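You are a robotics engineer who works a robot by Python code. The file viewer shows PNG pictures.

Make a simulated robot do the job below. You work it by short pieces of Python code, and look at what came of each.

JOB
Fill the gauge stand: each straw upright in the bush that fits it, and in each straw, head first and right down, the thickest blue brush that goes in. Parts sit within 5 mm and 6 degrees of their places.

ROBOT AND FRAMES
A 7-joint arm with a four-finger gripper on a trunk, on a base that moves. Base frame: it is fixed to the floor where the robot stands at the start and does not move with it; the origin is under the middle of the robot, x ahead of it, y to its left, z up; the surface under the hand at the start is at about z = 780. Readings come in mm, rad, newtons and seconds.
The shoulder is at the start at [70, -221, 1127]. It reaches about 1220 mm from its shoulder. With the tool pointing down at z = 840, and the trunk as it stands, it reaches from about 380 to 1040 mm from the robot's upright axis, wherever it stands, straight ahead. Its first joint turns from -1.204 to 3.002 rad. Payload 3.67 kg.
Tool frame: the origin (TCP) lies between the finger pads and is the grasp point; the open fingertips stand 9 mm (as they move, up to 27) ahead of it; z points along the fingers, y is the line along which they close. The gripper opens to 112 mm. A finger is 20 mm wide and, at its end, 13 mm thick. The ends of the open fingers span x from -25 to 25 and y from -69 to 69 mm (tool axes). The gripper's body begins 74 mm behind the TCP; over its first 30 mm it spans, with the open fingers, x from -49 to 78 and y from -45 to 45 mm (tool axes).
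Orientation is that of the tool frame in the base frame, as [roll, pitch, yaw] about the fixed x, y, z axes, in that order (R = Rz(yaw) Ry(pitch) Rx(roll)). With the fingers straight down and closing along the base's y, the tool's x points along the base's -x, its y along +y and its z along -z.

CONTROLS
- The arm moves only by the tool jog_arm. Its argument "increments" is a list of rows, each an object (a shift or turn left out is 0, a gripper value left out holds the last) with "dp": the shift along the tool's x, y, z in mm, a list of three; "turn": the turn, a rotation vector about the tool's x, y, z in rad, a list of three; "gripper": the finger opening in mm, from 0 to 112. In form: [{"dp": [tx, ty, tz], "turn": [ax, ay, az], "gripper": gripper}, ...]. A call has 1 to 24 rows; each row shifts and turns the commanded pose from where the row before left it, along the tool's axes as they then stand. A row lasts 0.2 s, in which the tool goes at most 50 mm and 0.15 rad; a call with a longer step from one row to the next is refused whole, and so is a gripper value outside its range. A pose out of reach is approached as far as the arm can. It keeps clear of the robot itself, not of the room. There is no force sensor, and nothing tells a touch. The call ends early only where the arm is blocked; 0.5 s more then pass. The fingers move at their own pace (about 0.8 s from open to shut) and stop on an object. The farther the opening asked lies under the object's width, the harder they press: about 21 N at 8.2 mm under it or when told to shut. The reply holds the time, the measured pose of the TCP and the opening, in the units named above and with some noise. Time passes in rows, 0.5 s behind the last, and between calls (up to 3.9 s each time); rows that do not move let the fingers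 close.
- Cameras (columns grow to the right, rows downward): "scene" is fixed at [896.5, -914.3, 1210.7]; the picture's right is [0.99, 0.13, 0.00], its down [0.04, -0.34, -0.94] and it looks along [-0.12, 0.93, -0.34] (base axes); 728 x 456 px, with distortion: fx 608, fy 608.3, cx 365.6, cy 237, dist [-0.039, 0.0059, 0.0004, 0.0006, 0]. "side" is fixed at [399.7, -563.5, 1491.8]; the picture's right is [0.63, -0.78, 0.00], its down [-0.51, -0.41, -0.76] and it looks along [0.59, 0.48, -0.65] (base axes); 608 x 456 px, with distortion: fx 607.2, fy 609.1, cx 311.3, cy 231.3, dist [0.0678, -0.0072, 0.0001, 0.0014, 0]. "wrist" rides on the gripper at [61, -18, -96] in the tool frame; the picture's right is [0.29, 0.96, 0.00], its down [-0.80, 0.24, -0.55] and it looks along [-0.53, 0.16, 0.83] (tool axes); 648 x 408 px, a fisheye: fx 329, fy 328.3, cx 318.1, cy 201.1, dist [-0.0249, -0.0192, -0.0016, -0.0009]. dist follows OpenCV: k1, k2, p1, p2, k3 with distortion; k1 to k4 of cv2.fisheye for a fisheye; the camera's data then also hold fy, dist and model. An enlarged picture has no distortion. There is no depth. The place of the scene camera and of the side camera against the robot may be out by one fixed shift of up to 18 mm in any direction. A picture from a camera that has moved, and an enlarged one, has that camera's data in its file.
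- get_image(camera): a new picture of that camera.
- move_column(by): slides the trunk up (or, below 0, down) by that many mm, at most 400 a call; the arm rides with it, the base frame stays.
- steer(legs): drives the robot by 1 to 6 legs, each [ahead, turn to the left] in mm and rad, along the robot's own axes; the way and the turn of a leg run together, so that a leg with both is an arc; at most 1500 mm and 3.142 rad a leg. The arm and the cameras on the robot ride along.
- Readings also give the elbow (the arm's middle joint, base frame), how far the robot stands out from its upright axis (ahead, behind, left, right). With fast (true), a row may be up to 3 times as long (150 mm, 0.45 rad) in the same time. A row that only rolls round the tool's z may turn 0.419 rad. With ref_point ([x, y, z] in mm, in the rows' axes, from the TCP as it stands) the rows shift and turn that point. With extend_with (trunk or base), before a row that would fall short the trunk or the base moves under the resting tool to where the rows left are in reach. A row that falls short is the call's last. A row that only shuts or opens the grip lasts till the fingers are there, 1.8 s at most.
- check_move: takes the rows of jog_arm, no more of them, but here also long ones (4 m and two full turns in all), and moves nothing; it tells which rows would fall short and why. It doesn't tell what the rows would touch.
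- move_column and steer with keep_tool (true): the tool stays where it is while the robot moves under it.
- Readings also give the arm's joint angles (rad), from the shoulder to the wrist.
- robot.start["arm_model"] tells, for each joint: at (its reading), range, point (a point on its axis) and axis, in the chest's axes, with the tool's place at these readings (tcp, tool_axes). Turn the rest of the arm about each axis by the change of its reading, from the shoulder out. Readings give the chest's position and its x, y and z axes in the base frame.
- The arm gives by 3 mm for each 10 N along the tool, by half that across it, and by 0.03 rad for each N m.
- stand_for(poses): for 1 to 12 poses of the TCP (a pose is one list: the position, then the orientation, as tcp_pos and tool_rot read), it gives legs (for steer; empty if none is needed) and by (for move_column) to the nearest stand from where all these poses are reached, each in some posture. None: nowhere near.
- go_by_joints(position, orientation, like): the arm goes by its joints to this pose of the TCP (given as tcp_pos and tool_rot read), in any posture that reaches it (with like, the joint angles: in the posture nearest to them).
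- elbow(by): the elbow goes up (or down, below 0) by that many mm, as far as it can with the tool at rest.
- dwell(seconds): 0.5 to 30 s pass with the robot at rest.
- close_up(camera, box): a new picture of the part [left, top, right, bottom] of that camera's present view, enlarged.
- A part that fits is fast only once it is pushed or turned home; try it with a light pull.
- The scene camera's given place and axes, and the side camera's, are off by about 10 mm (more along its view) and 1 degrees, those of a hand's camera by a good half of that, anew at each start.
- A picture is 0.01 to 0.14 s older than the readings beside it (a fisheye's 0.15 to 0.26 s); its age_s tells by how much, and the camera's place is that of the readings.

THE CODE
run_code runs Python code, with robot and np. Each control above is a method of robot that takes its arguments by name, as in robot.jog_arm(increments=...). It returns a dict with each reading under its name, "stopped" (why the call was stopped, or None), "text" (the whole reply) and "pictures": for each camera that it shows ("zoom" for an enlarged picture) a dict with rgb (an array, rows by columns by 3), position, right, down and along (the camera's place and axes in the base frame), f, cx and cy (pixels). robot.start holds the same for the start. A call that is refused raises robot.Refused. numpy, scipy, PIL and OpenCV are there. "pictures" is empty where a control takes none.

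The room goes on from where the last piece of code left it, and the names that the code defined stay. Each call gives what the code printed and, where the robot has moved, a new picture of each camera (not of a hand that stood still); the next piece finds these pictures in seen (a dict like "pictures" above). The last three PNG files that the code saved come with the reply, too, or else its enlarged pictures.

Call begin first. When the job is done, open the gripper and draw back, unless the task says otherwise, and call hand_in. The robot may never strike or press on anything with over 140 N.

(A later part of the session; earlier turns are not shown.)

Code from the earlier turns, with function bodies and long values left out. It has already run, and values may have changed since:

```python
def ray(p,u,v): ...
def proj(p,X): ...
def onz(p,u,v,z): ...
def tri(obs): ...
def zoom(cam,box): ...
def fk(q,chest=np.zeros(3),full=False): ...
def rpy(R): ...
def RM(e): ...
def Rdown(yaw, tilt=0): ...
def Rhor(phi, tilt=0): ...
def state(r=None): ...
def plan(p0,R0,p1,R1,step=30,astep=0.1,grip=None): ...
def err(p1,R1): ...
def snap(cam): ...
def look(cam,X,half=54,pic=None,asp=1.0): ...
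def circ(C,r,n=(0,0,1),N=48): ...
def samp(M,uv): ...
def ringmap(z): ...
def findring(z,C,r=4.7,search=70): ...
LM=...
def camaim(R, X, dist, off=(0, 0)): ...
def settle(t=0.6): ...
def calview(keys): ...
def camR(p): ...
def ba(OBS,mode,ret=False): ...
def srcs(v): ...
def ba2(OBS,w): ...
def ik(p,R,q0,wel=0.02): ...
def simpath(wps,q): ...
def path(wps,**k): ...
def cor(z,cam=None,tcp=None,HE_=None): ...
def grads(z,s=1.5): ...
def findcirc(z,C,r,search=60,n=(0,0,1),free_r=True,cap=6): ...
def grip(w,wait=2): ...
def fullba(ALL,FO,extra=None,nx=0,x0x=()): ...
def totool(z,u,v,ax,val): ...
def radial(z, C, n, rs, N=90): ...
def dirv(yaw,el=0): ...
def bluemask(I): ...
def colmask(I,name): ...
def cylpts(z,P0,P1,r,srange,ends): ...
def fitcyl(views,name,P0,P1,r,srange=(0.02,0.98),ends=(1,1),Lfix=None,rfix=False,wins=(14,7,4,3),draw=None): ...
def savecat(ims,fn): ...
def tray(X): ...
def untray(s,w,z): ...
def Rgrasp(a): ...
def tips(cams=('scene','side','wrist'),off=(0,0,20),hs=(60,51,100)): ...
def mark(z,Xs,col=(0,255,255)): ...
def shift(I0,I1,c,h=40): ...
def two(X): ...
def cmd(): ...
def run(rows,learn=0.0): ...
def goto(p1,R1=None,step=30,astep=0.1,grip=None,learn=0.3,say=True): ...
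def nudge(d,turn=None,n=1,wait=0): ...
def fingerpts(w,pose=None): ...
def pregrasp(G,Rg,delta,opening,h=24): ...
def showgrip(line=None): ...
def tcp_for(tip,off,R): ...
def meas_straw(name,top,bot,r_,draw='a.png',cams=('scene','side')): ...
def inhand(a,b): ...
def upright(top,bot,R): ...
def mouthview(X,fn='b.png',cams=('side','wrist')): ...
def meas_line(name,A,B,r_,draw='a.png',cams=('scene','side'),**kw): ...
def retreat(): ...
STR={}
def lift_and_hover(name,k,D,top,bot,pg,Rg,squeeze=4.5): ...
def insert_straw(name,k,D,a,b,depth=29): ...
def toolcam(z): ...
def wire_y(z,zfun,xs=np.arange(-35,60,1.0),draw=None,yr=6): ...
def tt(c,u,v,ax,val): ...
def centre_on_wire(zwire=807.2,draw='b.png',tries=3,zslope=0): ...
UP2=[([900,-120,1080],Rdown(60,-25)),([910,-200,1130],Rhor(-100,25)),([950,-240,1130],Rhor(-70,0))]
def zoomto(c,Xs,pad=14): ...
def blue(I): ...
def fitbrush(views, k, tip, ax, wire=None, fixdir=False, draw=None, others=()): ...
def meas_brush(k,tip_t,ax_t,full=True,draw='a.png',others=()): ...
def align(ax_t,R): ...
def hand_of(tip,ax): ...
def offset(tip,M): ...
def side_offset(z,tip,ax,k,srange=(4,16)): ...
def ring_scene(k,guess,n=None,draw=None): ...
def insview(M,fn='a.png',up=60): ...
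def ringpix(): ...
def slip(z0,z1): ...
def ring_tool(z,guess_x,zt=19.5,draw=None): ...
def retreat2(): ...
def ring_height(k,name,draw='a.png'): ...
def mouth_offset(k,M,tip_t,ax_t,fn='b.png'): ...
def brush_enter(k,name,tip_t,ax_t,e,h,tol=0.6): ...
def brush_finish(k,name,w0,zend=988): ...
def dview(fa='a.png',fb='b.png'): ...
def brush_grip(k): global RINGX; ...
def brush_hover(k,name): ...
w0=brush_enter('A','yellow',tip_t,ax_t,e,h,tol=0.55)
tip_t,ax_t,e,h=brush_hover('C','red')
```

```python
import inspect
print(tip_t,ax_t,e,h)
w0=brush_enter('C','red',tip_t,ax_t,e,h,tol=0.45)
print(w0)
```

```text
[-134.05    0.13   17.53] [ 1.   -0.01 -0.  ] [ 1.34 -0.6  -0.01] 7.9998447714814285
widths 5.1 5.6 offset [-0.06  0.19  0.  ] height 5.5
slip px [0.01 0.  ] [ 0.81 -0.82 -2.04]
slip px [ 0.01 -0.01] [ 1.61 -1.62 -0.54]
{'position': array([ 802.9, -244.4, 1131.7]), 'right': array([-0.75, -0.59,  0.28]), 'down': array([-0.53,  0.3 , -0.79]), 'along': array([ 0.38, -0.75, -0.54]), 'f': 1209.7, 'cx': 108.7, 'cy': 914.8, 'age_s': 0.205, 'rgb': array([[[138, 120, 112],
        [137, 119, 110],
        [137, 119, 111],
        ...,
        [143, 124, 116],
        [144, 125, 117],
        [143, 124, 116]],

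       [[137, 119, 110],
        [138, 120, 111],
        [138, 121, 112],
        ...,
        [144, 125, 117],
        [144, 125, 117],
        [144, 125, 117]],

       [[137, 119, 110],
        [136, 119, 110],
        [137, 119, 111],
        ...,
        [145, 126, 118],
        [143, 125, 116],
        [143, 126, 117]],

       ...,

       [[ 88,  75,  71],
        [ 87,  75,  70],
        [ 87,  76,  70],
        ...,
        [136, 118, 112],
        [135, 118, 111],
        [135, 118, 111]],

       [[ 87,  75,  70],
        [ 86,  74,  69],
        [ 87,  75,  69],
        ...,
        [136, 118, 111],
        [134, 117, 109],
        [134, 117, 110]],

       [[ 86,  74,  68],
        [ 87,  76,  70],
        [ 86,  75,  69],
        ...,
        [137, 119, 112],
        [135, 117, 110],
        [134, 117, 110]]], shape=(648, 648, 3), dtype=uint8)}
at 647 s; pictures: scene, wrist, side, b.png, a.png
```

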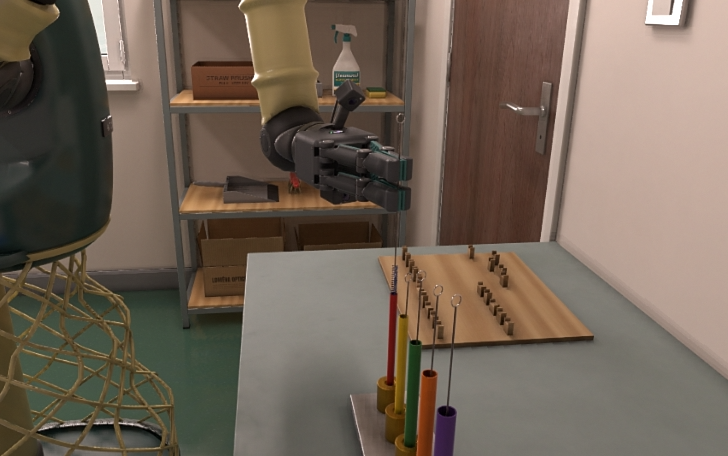

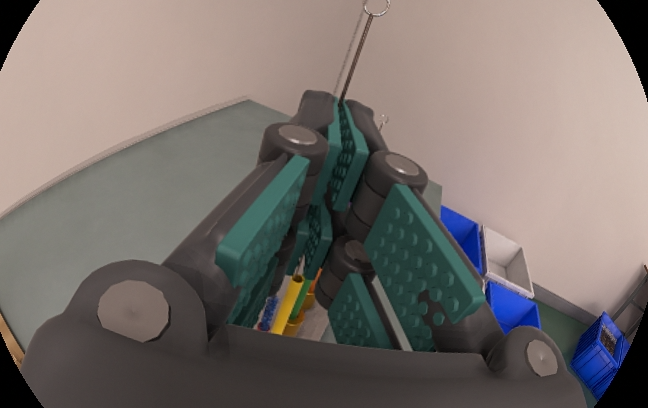

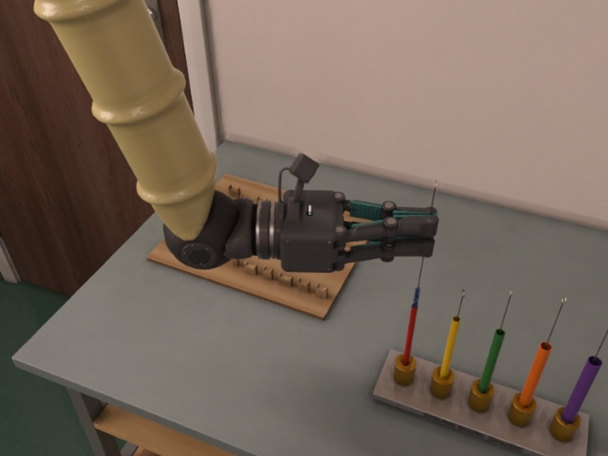

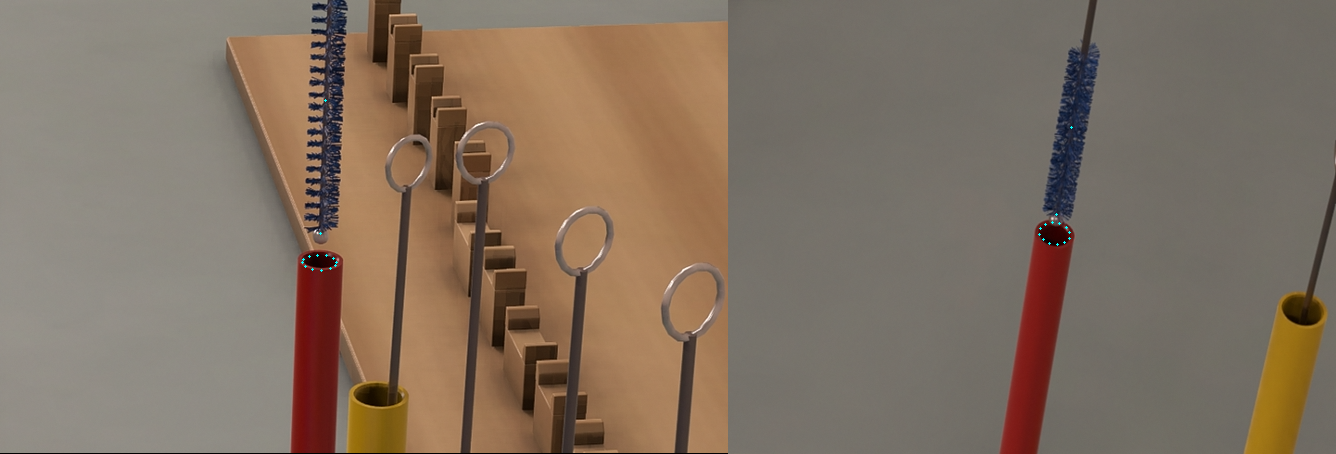

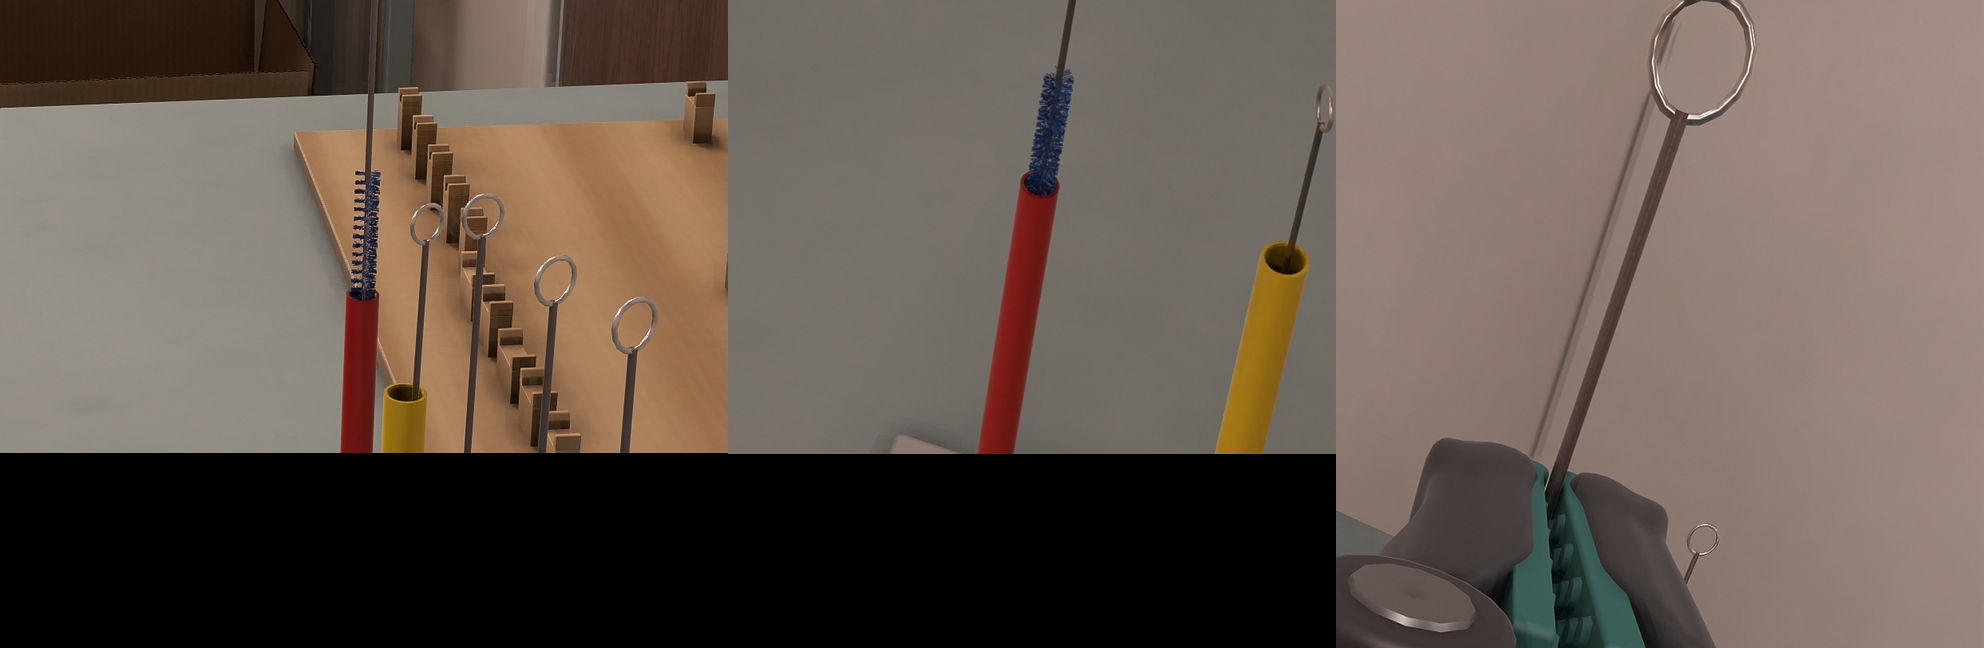

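```python
_=brush_finish('C','red',w0,zend=972)
```

```text
1022.4 slip px [ 0.03 -0.02]
992.4 slip px [ 0.04 -0.03]
972.0 slip px [ 0.04 -0.04]
at 657 s; pictures: scene, wrist, side, c.png
```

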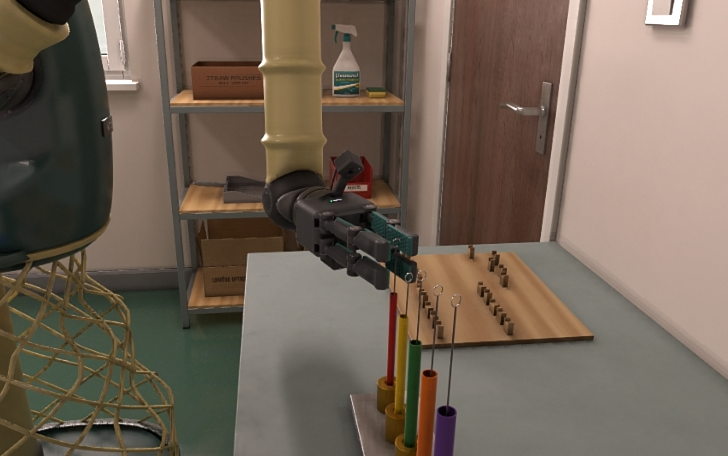

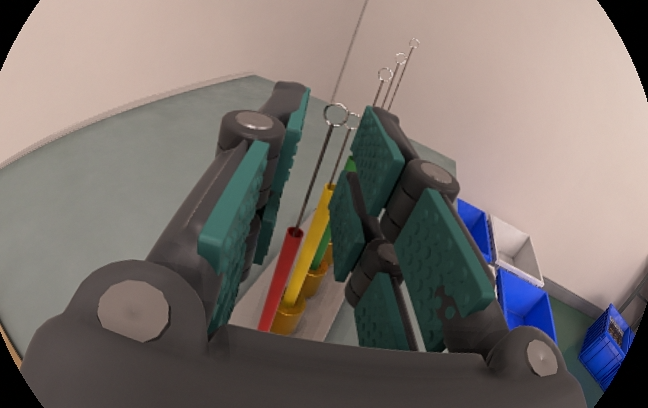

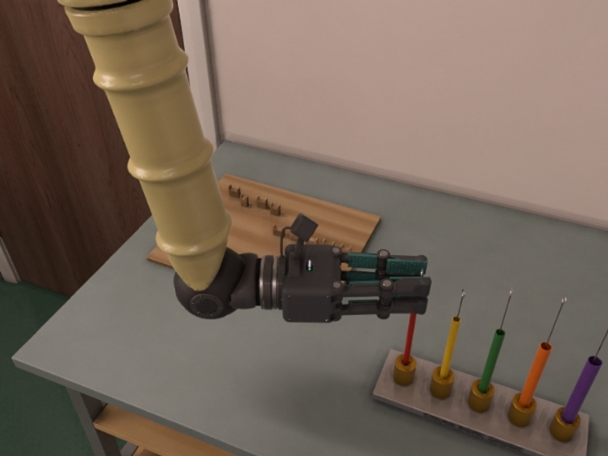

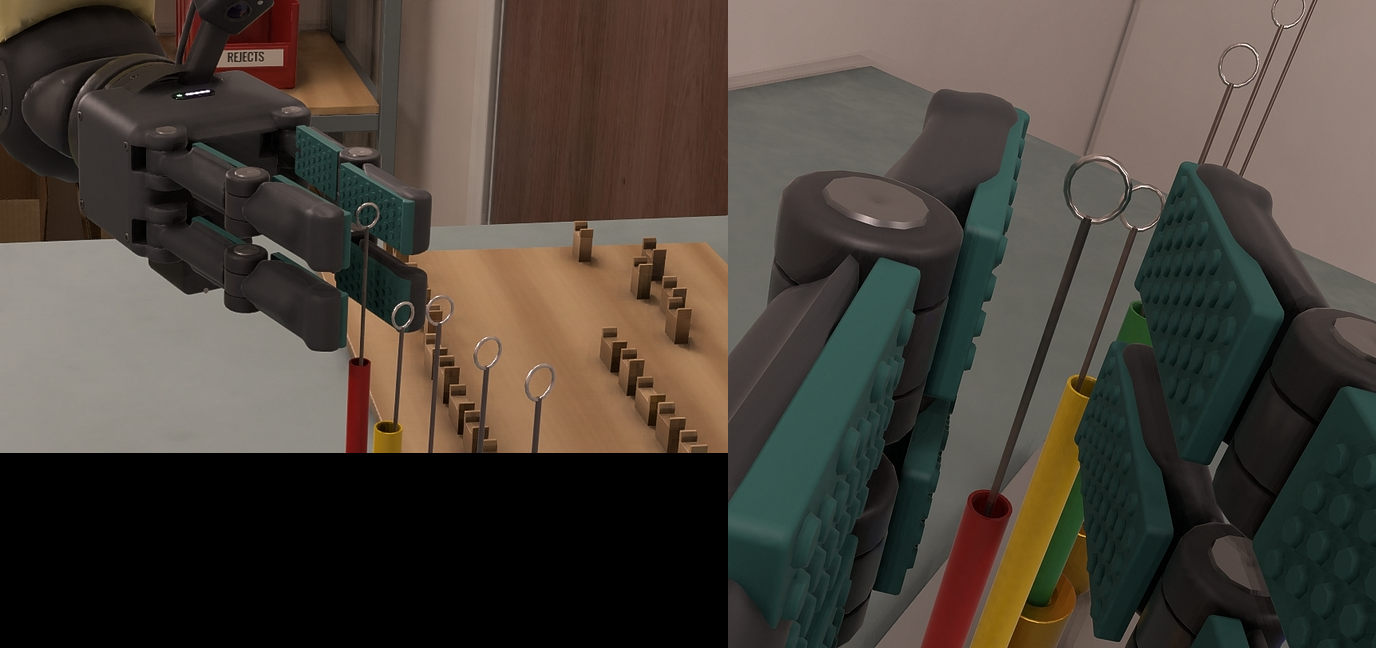

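```python
retreat2(); path(UP2[::-1],say=False)
print(ring_height('C','red'))
print(cmd())
```

```text
C ring [ 860.49 -344.26  990.4 ] expected [ 859.8  -344.26  991.43] tip above straw bottom -1.0393294652751592
(array([ 860.49, -344.26,  990.4 ]), array([[[ 67,  67,  62],
        [ 66,  66,  60],
        [ 67,  65,  60],
        ...,
        [ 75,  51,  39],
        [ 76,  51,  39],
        [ 78,  51,  39]],

       [[ 66,  66,  61],
        [ 67,  66,  60],
        [ 69,  67,  61],
        ...,
        [ 77,  52,  41],
        [ 77,  51,  40],
        [ 78,  51,  40]],

       [[ 68,  67,  61],
        [ 68,  66,  61],
        [ 68,  65,  60],
        ...,
        [ 76,  51,  40],
        [ 75,  49,  39],
        [ 78,  51,  41]],

       ...,

       [[147, 143, 136],
        [146, 142, 134],
        [148, 143, 136],
        ...,
        [162, 119,  81],
        [162, 119,  81],
        [162, 119,  80]],

       [[146, 142, 135],
        [147, 143, 135],
        [147, 143, 135],
        ...,
        [162, 119,  81],
        [162, 119,  81],
        [163, 119,  81]],

       [[148, 143, 137],
        [146, 142, 135],
        [147, 143, 136],
        ...,
        [161, 118,  79],
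        [160, 117,  79],
        [161, 118,  81]]], shape=(453, 728, 3), dtype=uint8))
(array([ 900.57, -119.7 , 1080.  ]), array([[-0.45, -0.87, -0.21],
       [-0.79,  0.5 , -0.37],
       [ 0.42,  0.  , -0.91]]))
at 667 s; pictures: scene, wrist, side, a.png
```

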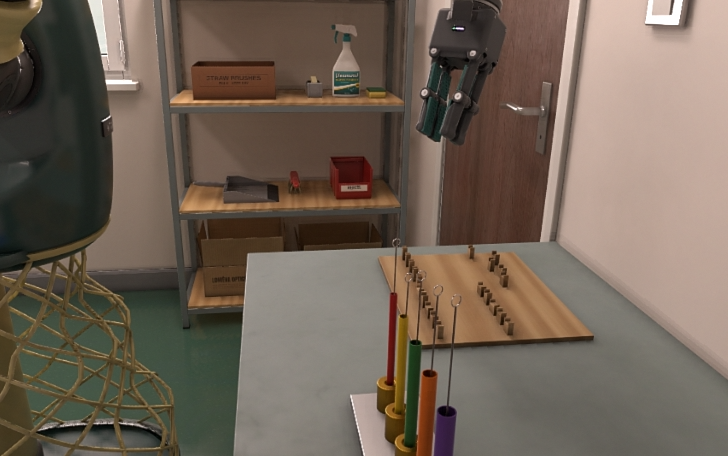

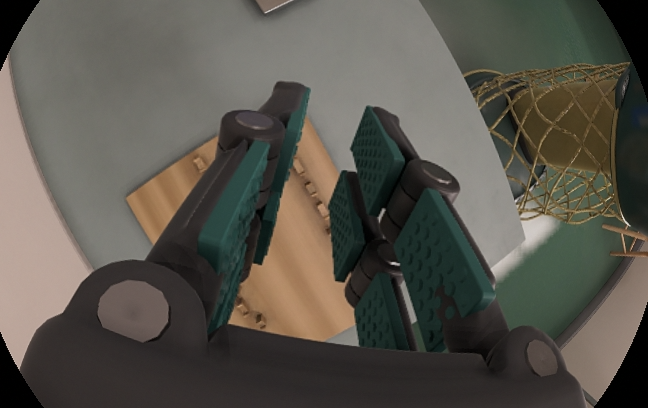

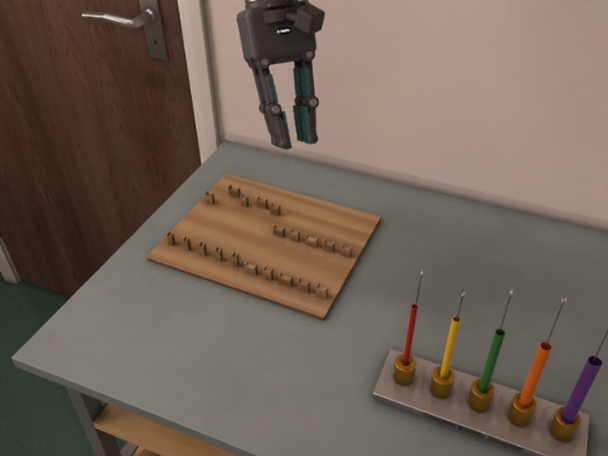

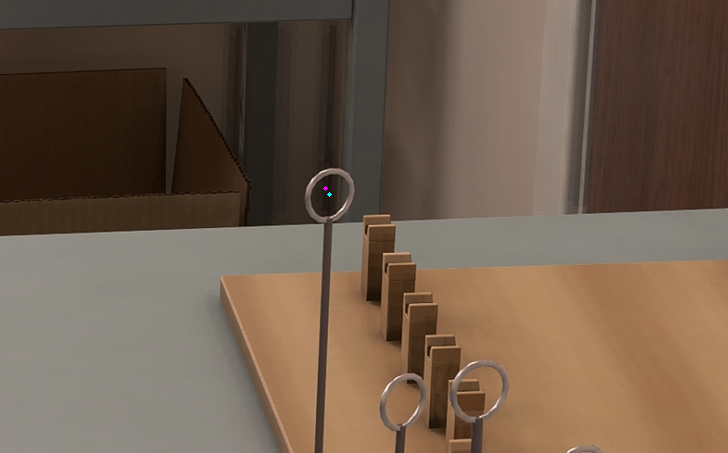

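```python
goto([780,50,1080],Rdown(15.15))
grip(112)
settle()
print({k:(np.round(v[0],1),np.round(v[1],1)) for k,v in STR.items()})
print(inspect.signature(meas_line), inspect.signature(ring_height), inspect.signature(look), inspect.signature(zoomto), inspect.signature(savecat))
ims=[]
for b,s in [('C','red'),('A','yellow'),('D','green'),('E','orange'),('B','purple')]:
    r=ring_height(b,s); ims.append(r[1])
from PIL import Image
H=min(i.shape[0] for i in ims)
row=np.hstack([i[:H,200:528] for i in ims])
Image.fromarray(row).save('rings.png')
robot.close_up(camera='side',box=[360,250,608,456])['pictures']['zoom']['rgb'].shape
z=robot.close_up(camera='side',box=[360,250,608,456])['pictures']['zoom']['rgb']
Image.fromarray(z).save('stand.png')
```

```text
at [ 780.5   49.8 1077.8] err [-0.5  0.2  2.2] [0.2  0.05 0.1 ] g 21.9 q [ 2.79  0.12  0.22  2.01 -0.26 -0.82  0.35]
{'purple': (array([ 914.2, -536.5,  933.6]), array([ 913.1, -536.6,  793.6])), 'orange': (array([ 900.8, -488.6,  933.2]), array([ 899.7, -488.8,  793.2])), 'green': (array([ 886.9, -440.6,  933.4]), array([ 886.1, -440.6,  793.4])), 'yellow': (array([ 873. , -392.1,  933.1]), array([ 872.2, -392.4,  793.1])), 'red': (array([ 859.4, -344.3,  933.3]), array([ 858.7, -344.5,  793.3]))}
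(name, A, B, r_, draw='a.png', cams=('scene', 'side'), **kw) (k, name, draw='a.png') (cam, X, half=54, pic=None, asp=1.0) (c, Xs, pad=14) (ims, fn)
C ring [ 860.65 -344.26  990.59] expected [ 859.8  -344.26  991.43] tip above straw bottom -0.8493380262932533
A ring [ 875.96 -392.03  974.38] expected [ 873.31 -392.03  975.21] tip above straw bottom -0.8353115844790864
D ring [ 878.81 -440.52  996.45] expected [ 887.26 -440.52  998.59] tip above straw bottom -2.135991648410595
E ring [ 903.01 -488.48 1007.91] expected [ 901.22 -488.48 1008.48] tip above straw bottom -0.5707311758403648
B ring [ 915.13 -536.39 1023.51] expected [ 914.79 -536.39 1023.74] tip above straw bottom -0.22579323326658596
at 671 s; pictures: scene, wrist, side, a.png, rings.png, stand.png
```

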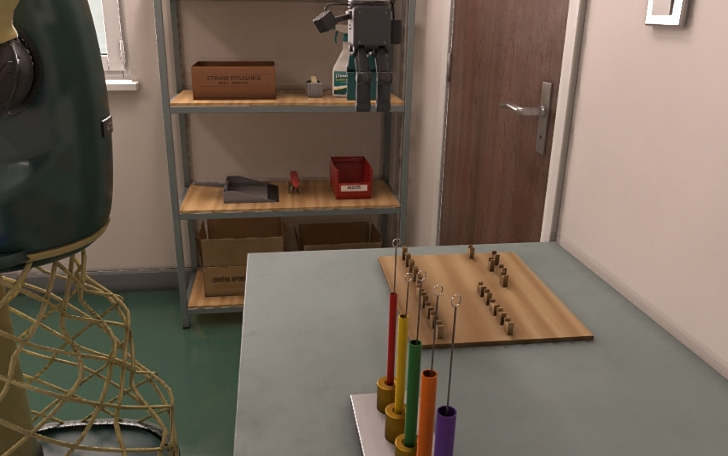

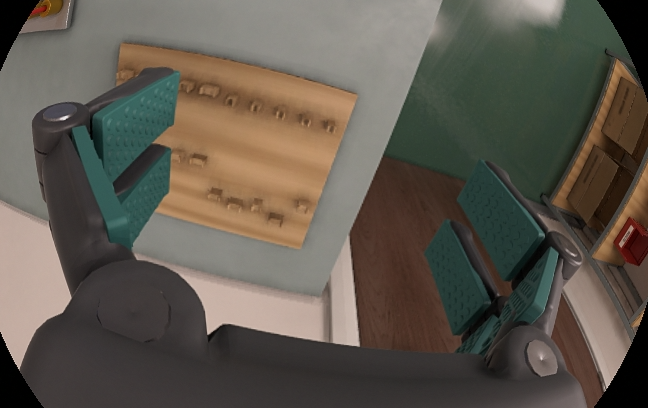

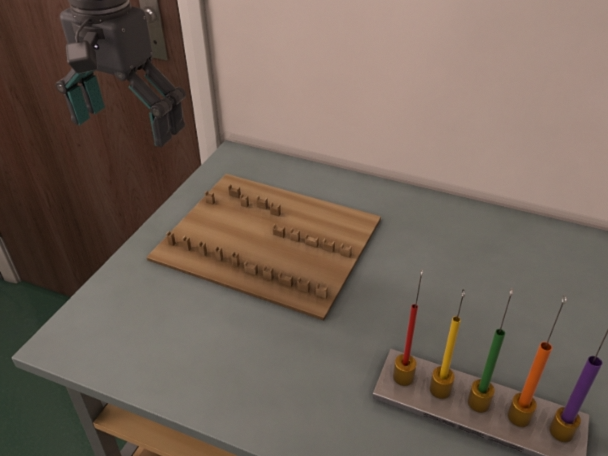

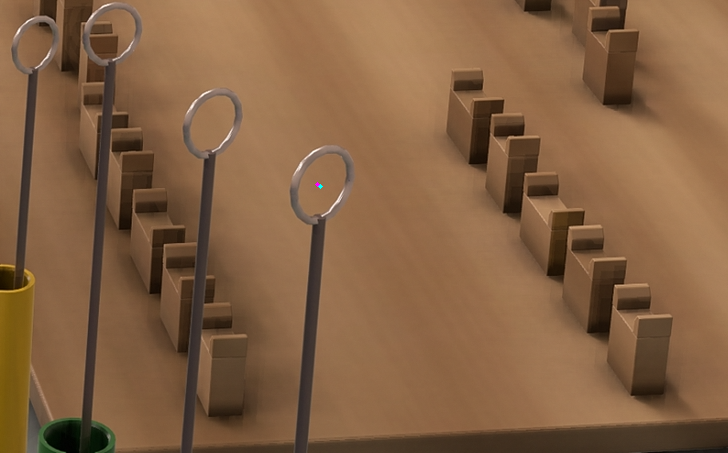

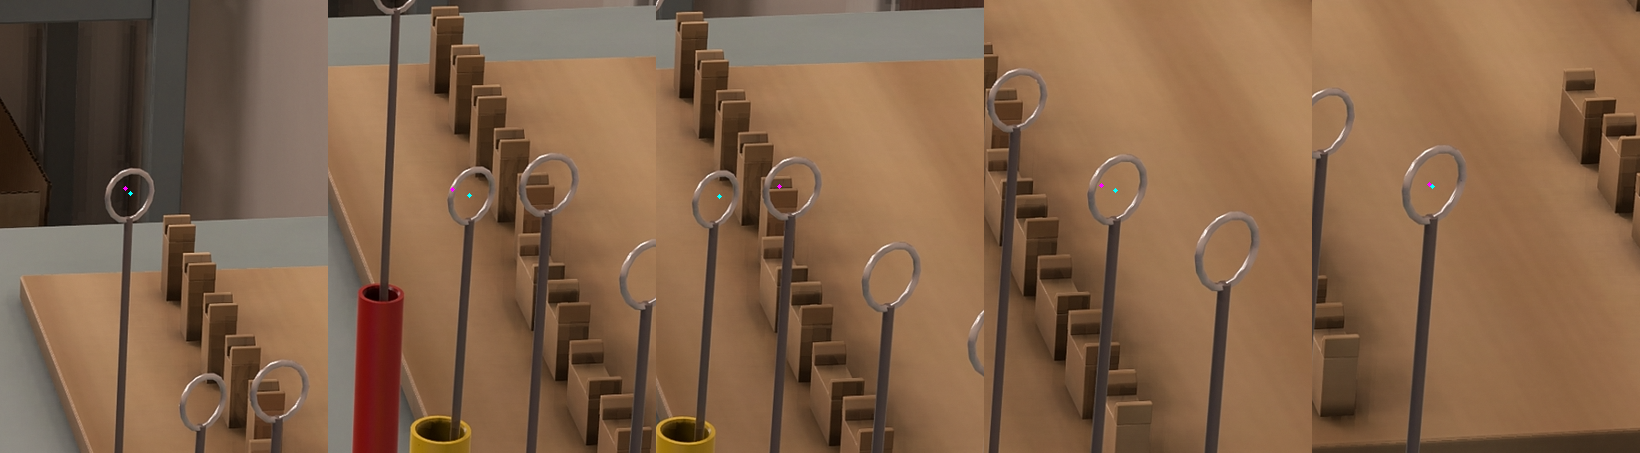

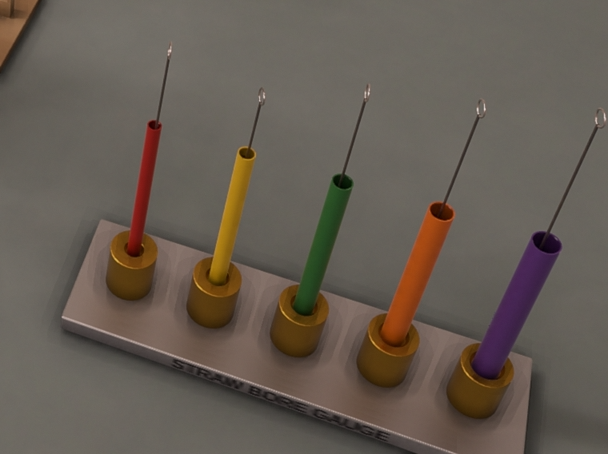

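```python
ODs={}
for n in ['OD','ODS','SOD','STRAWS']:
    if n in globals(): print(n, globals()[n])
guess={'red':8.2,'yellow':10.2,'green':12.2,'orange':14.2,'purple':16.2}
for k,name in zip('12345',['red','yellow','green','orange','purple']):
    try:
        r=meas_line(name,LM[k]+[0,0,108],LM[k]-[0,0,32],guess[name]/2,srange=(0.02,0.7),ends=(1,0))
        A,B=np.array(r[0]),np.array(r[1])
        d=A-B
        print(name,'top',np.round(A,1),'bot',np.round(B,1),'lean',round(float(np.degrees(np.arctan2(np.hypot(d[0],d[1]),d[2]))),2),'bush',np.round(LM[k],1))
    except Exception as ex:
        print(name,'err',ex)
```

```text
OD {'red': 7.7, 'yellow': 9.4, 'green': 11.0, 'orange': 12.8, 'purple': 14.4}
red top [ 859.36 -344.38  933.24] bot [ 858.7  -344.52  793.24] lean deg [0.27 0.06] D 7.61 ([128, 129], 0.24)
red top [ 859.4 -344.4  933.2] bot [ 858.7 -344.5  793.2] lean 0.28 bush [ 858.5 -344.8  825.5]
yellow top [ 872.74 -392.6   932.48] bot [ 872.08 -392.87  792.48] lean deg [0.27 0.11] D 9.43 ([123, 121], 0.22)
yellow top [ 872.7 -392.6  932.5] bot [ 872.1 -392.9  792.5] lean 0.29 bush [ 872.2 -392.8  825.6]
green top [ 886.73 -440.67  933.23] bot [ 885.87 -440.77  793.23] lean deg [0.35 0.04] D 11.02 ([130, 130], 0.23)
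green top [ 886.7 -440.7  933.2] bot [ 885.9 -440.8  793.2] lean 0.36 bush [ 886.  -440.8  825.5]
orange top [ 900.4  -488.19  933.07] bot [ 899.39 -488.33  793.08] lean deg [0.41 0.06] D 12.74 ([105, 126], 0.25)
orange top [ 900.4 -488.2  933.1] bot [ 899.4 -488.3  793.1] lean 0.41 bush [ 899.7 -488.8  825.5]
purple top [ 914.38 -536.6   933.68] bot [ 913.22 -536.69  793.68] lean deg [0.47 0.04] D 14.39 ([58, 129], 0.21)
purple top [ 914.4 -536.6  933.7] bot [ 913.2 -536.7  793.7] lean 0.47 bush [ 913.4 -536.8  825.5]
at 671 s; pictures: a.png
```

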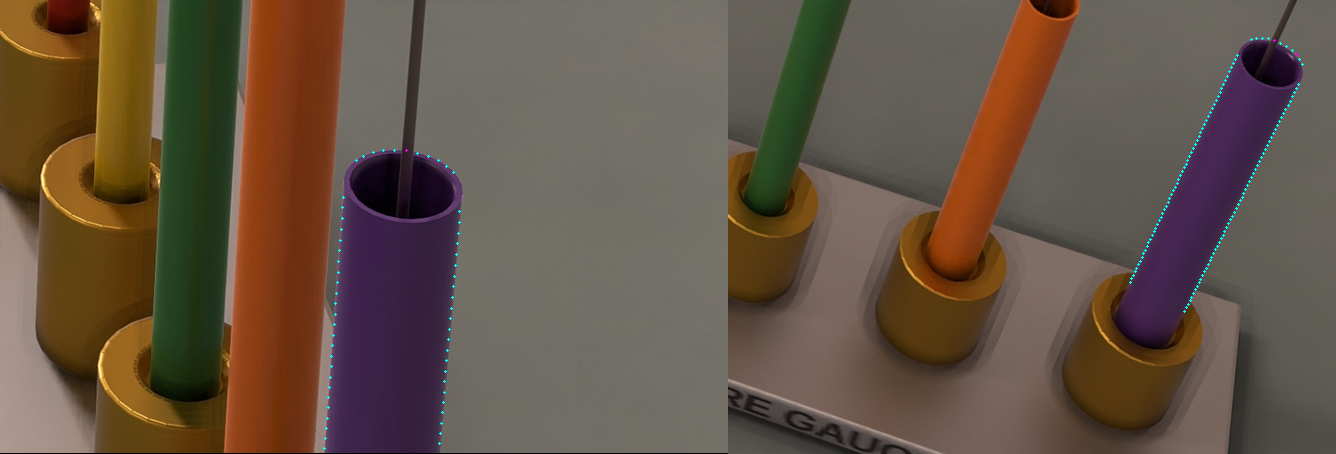

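Request:
hand_in()

```text
Handed in.
```

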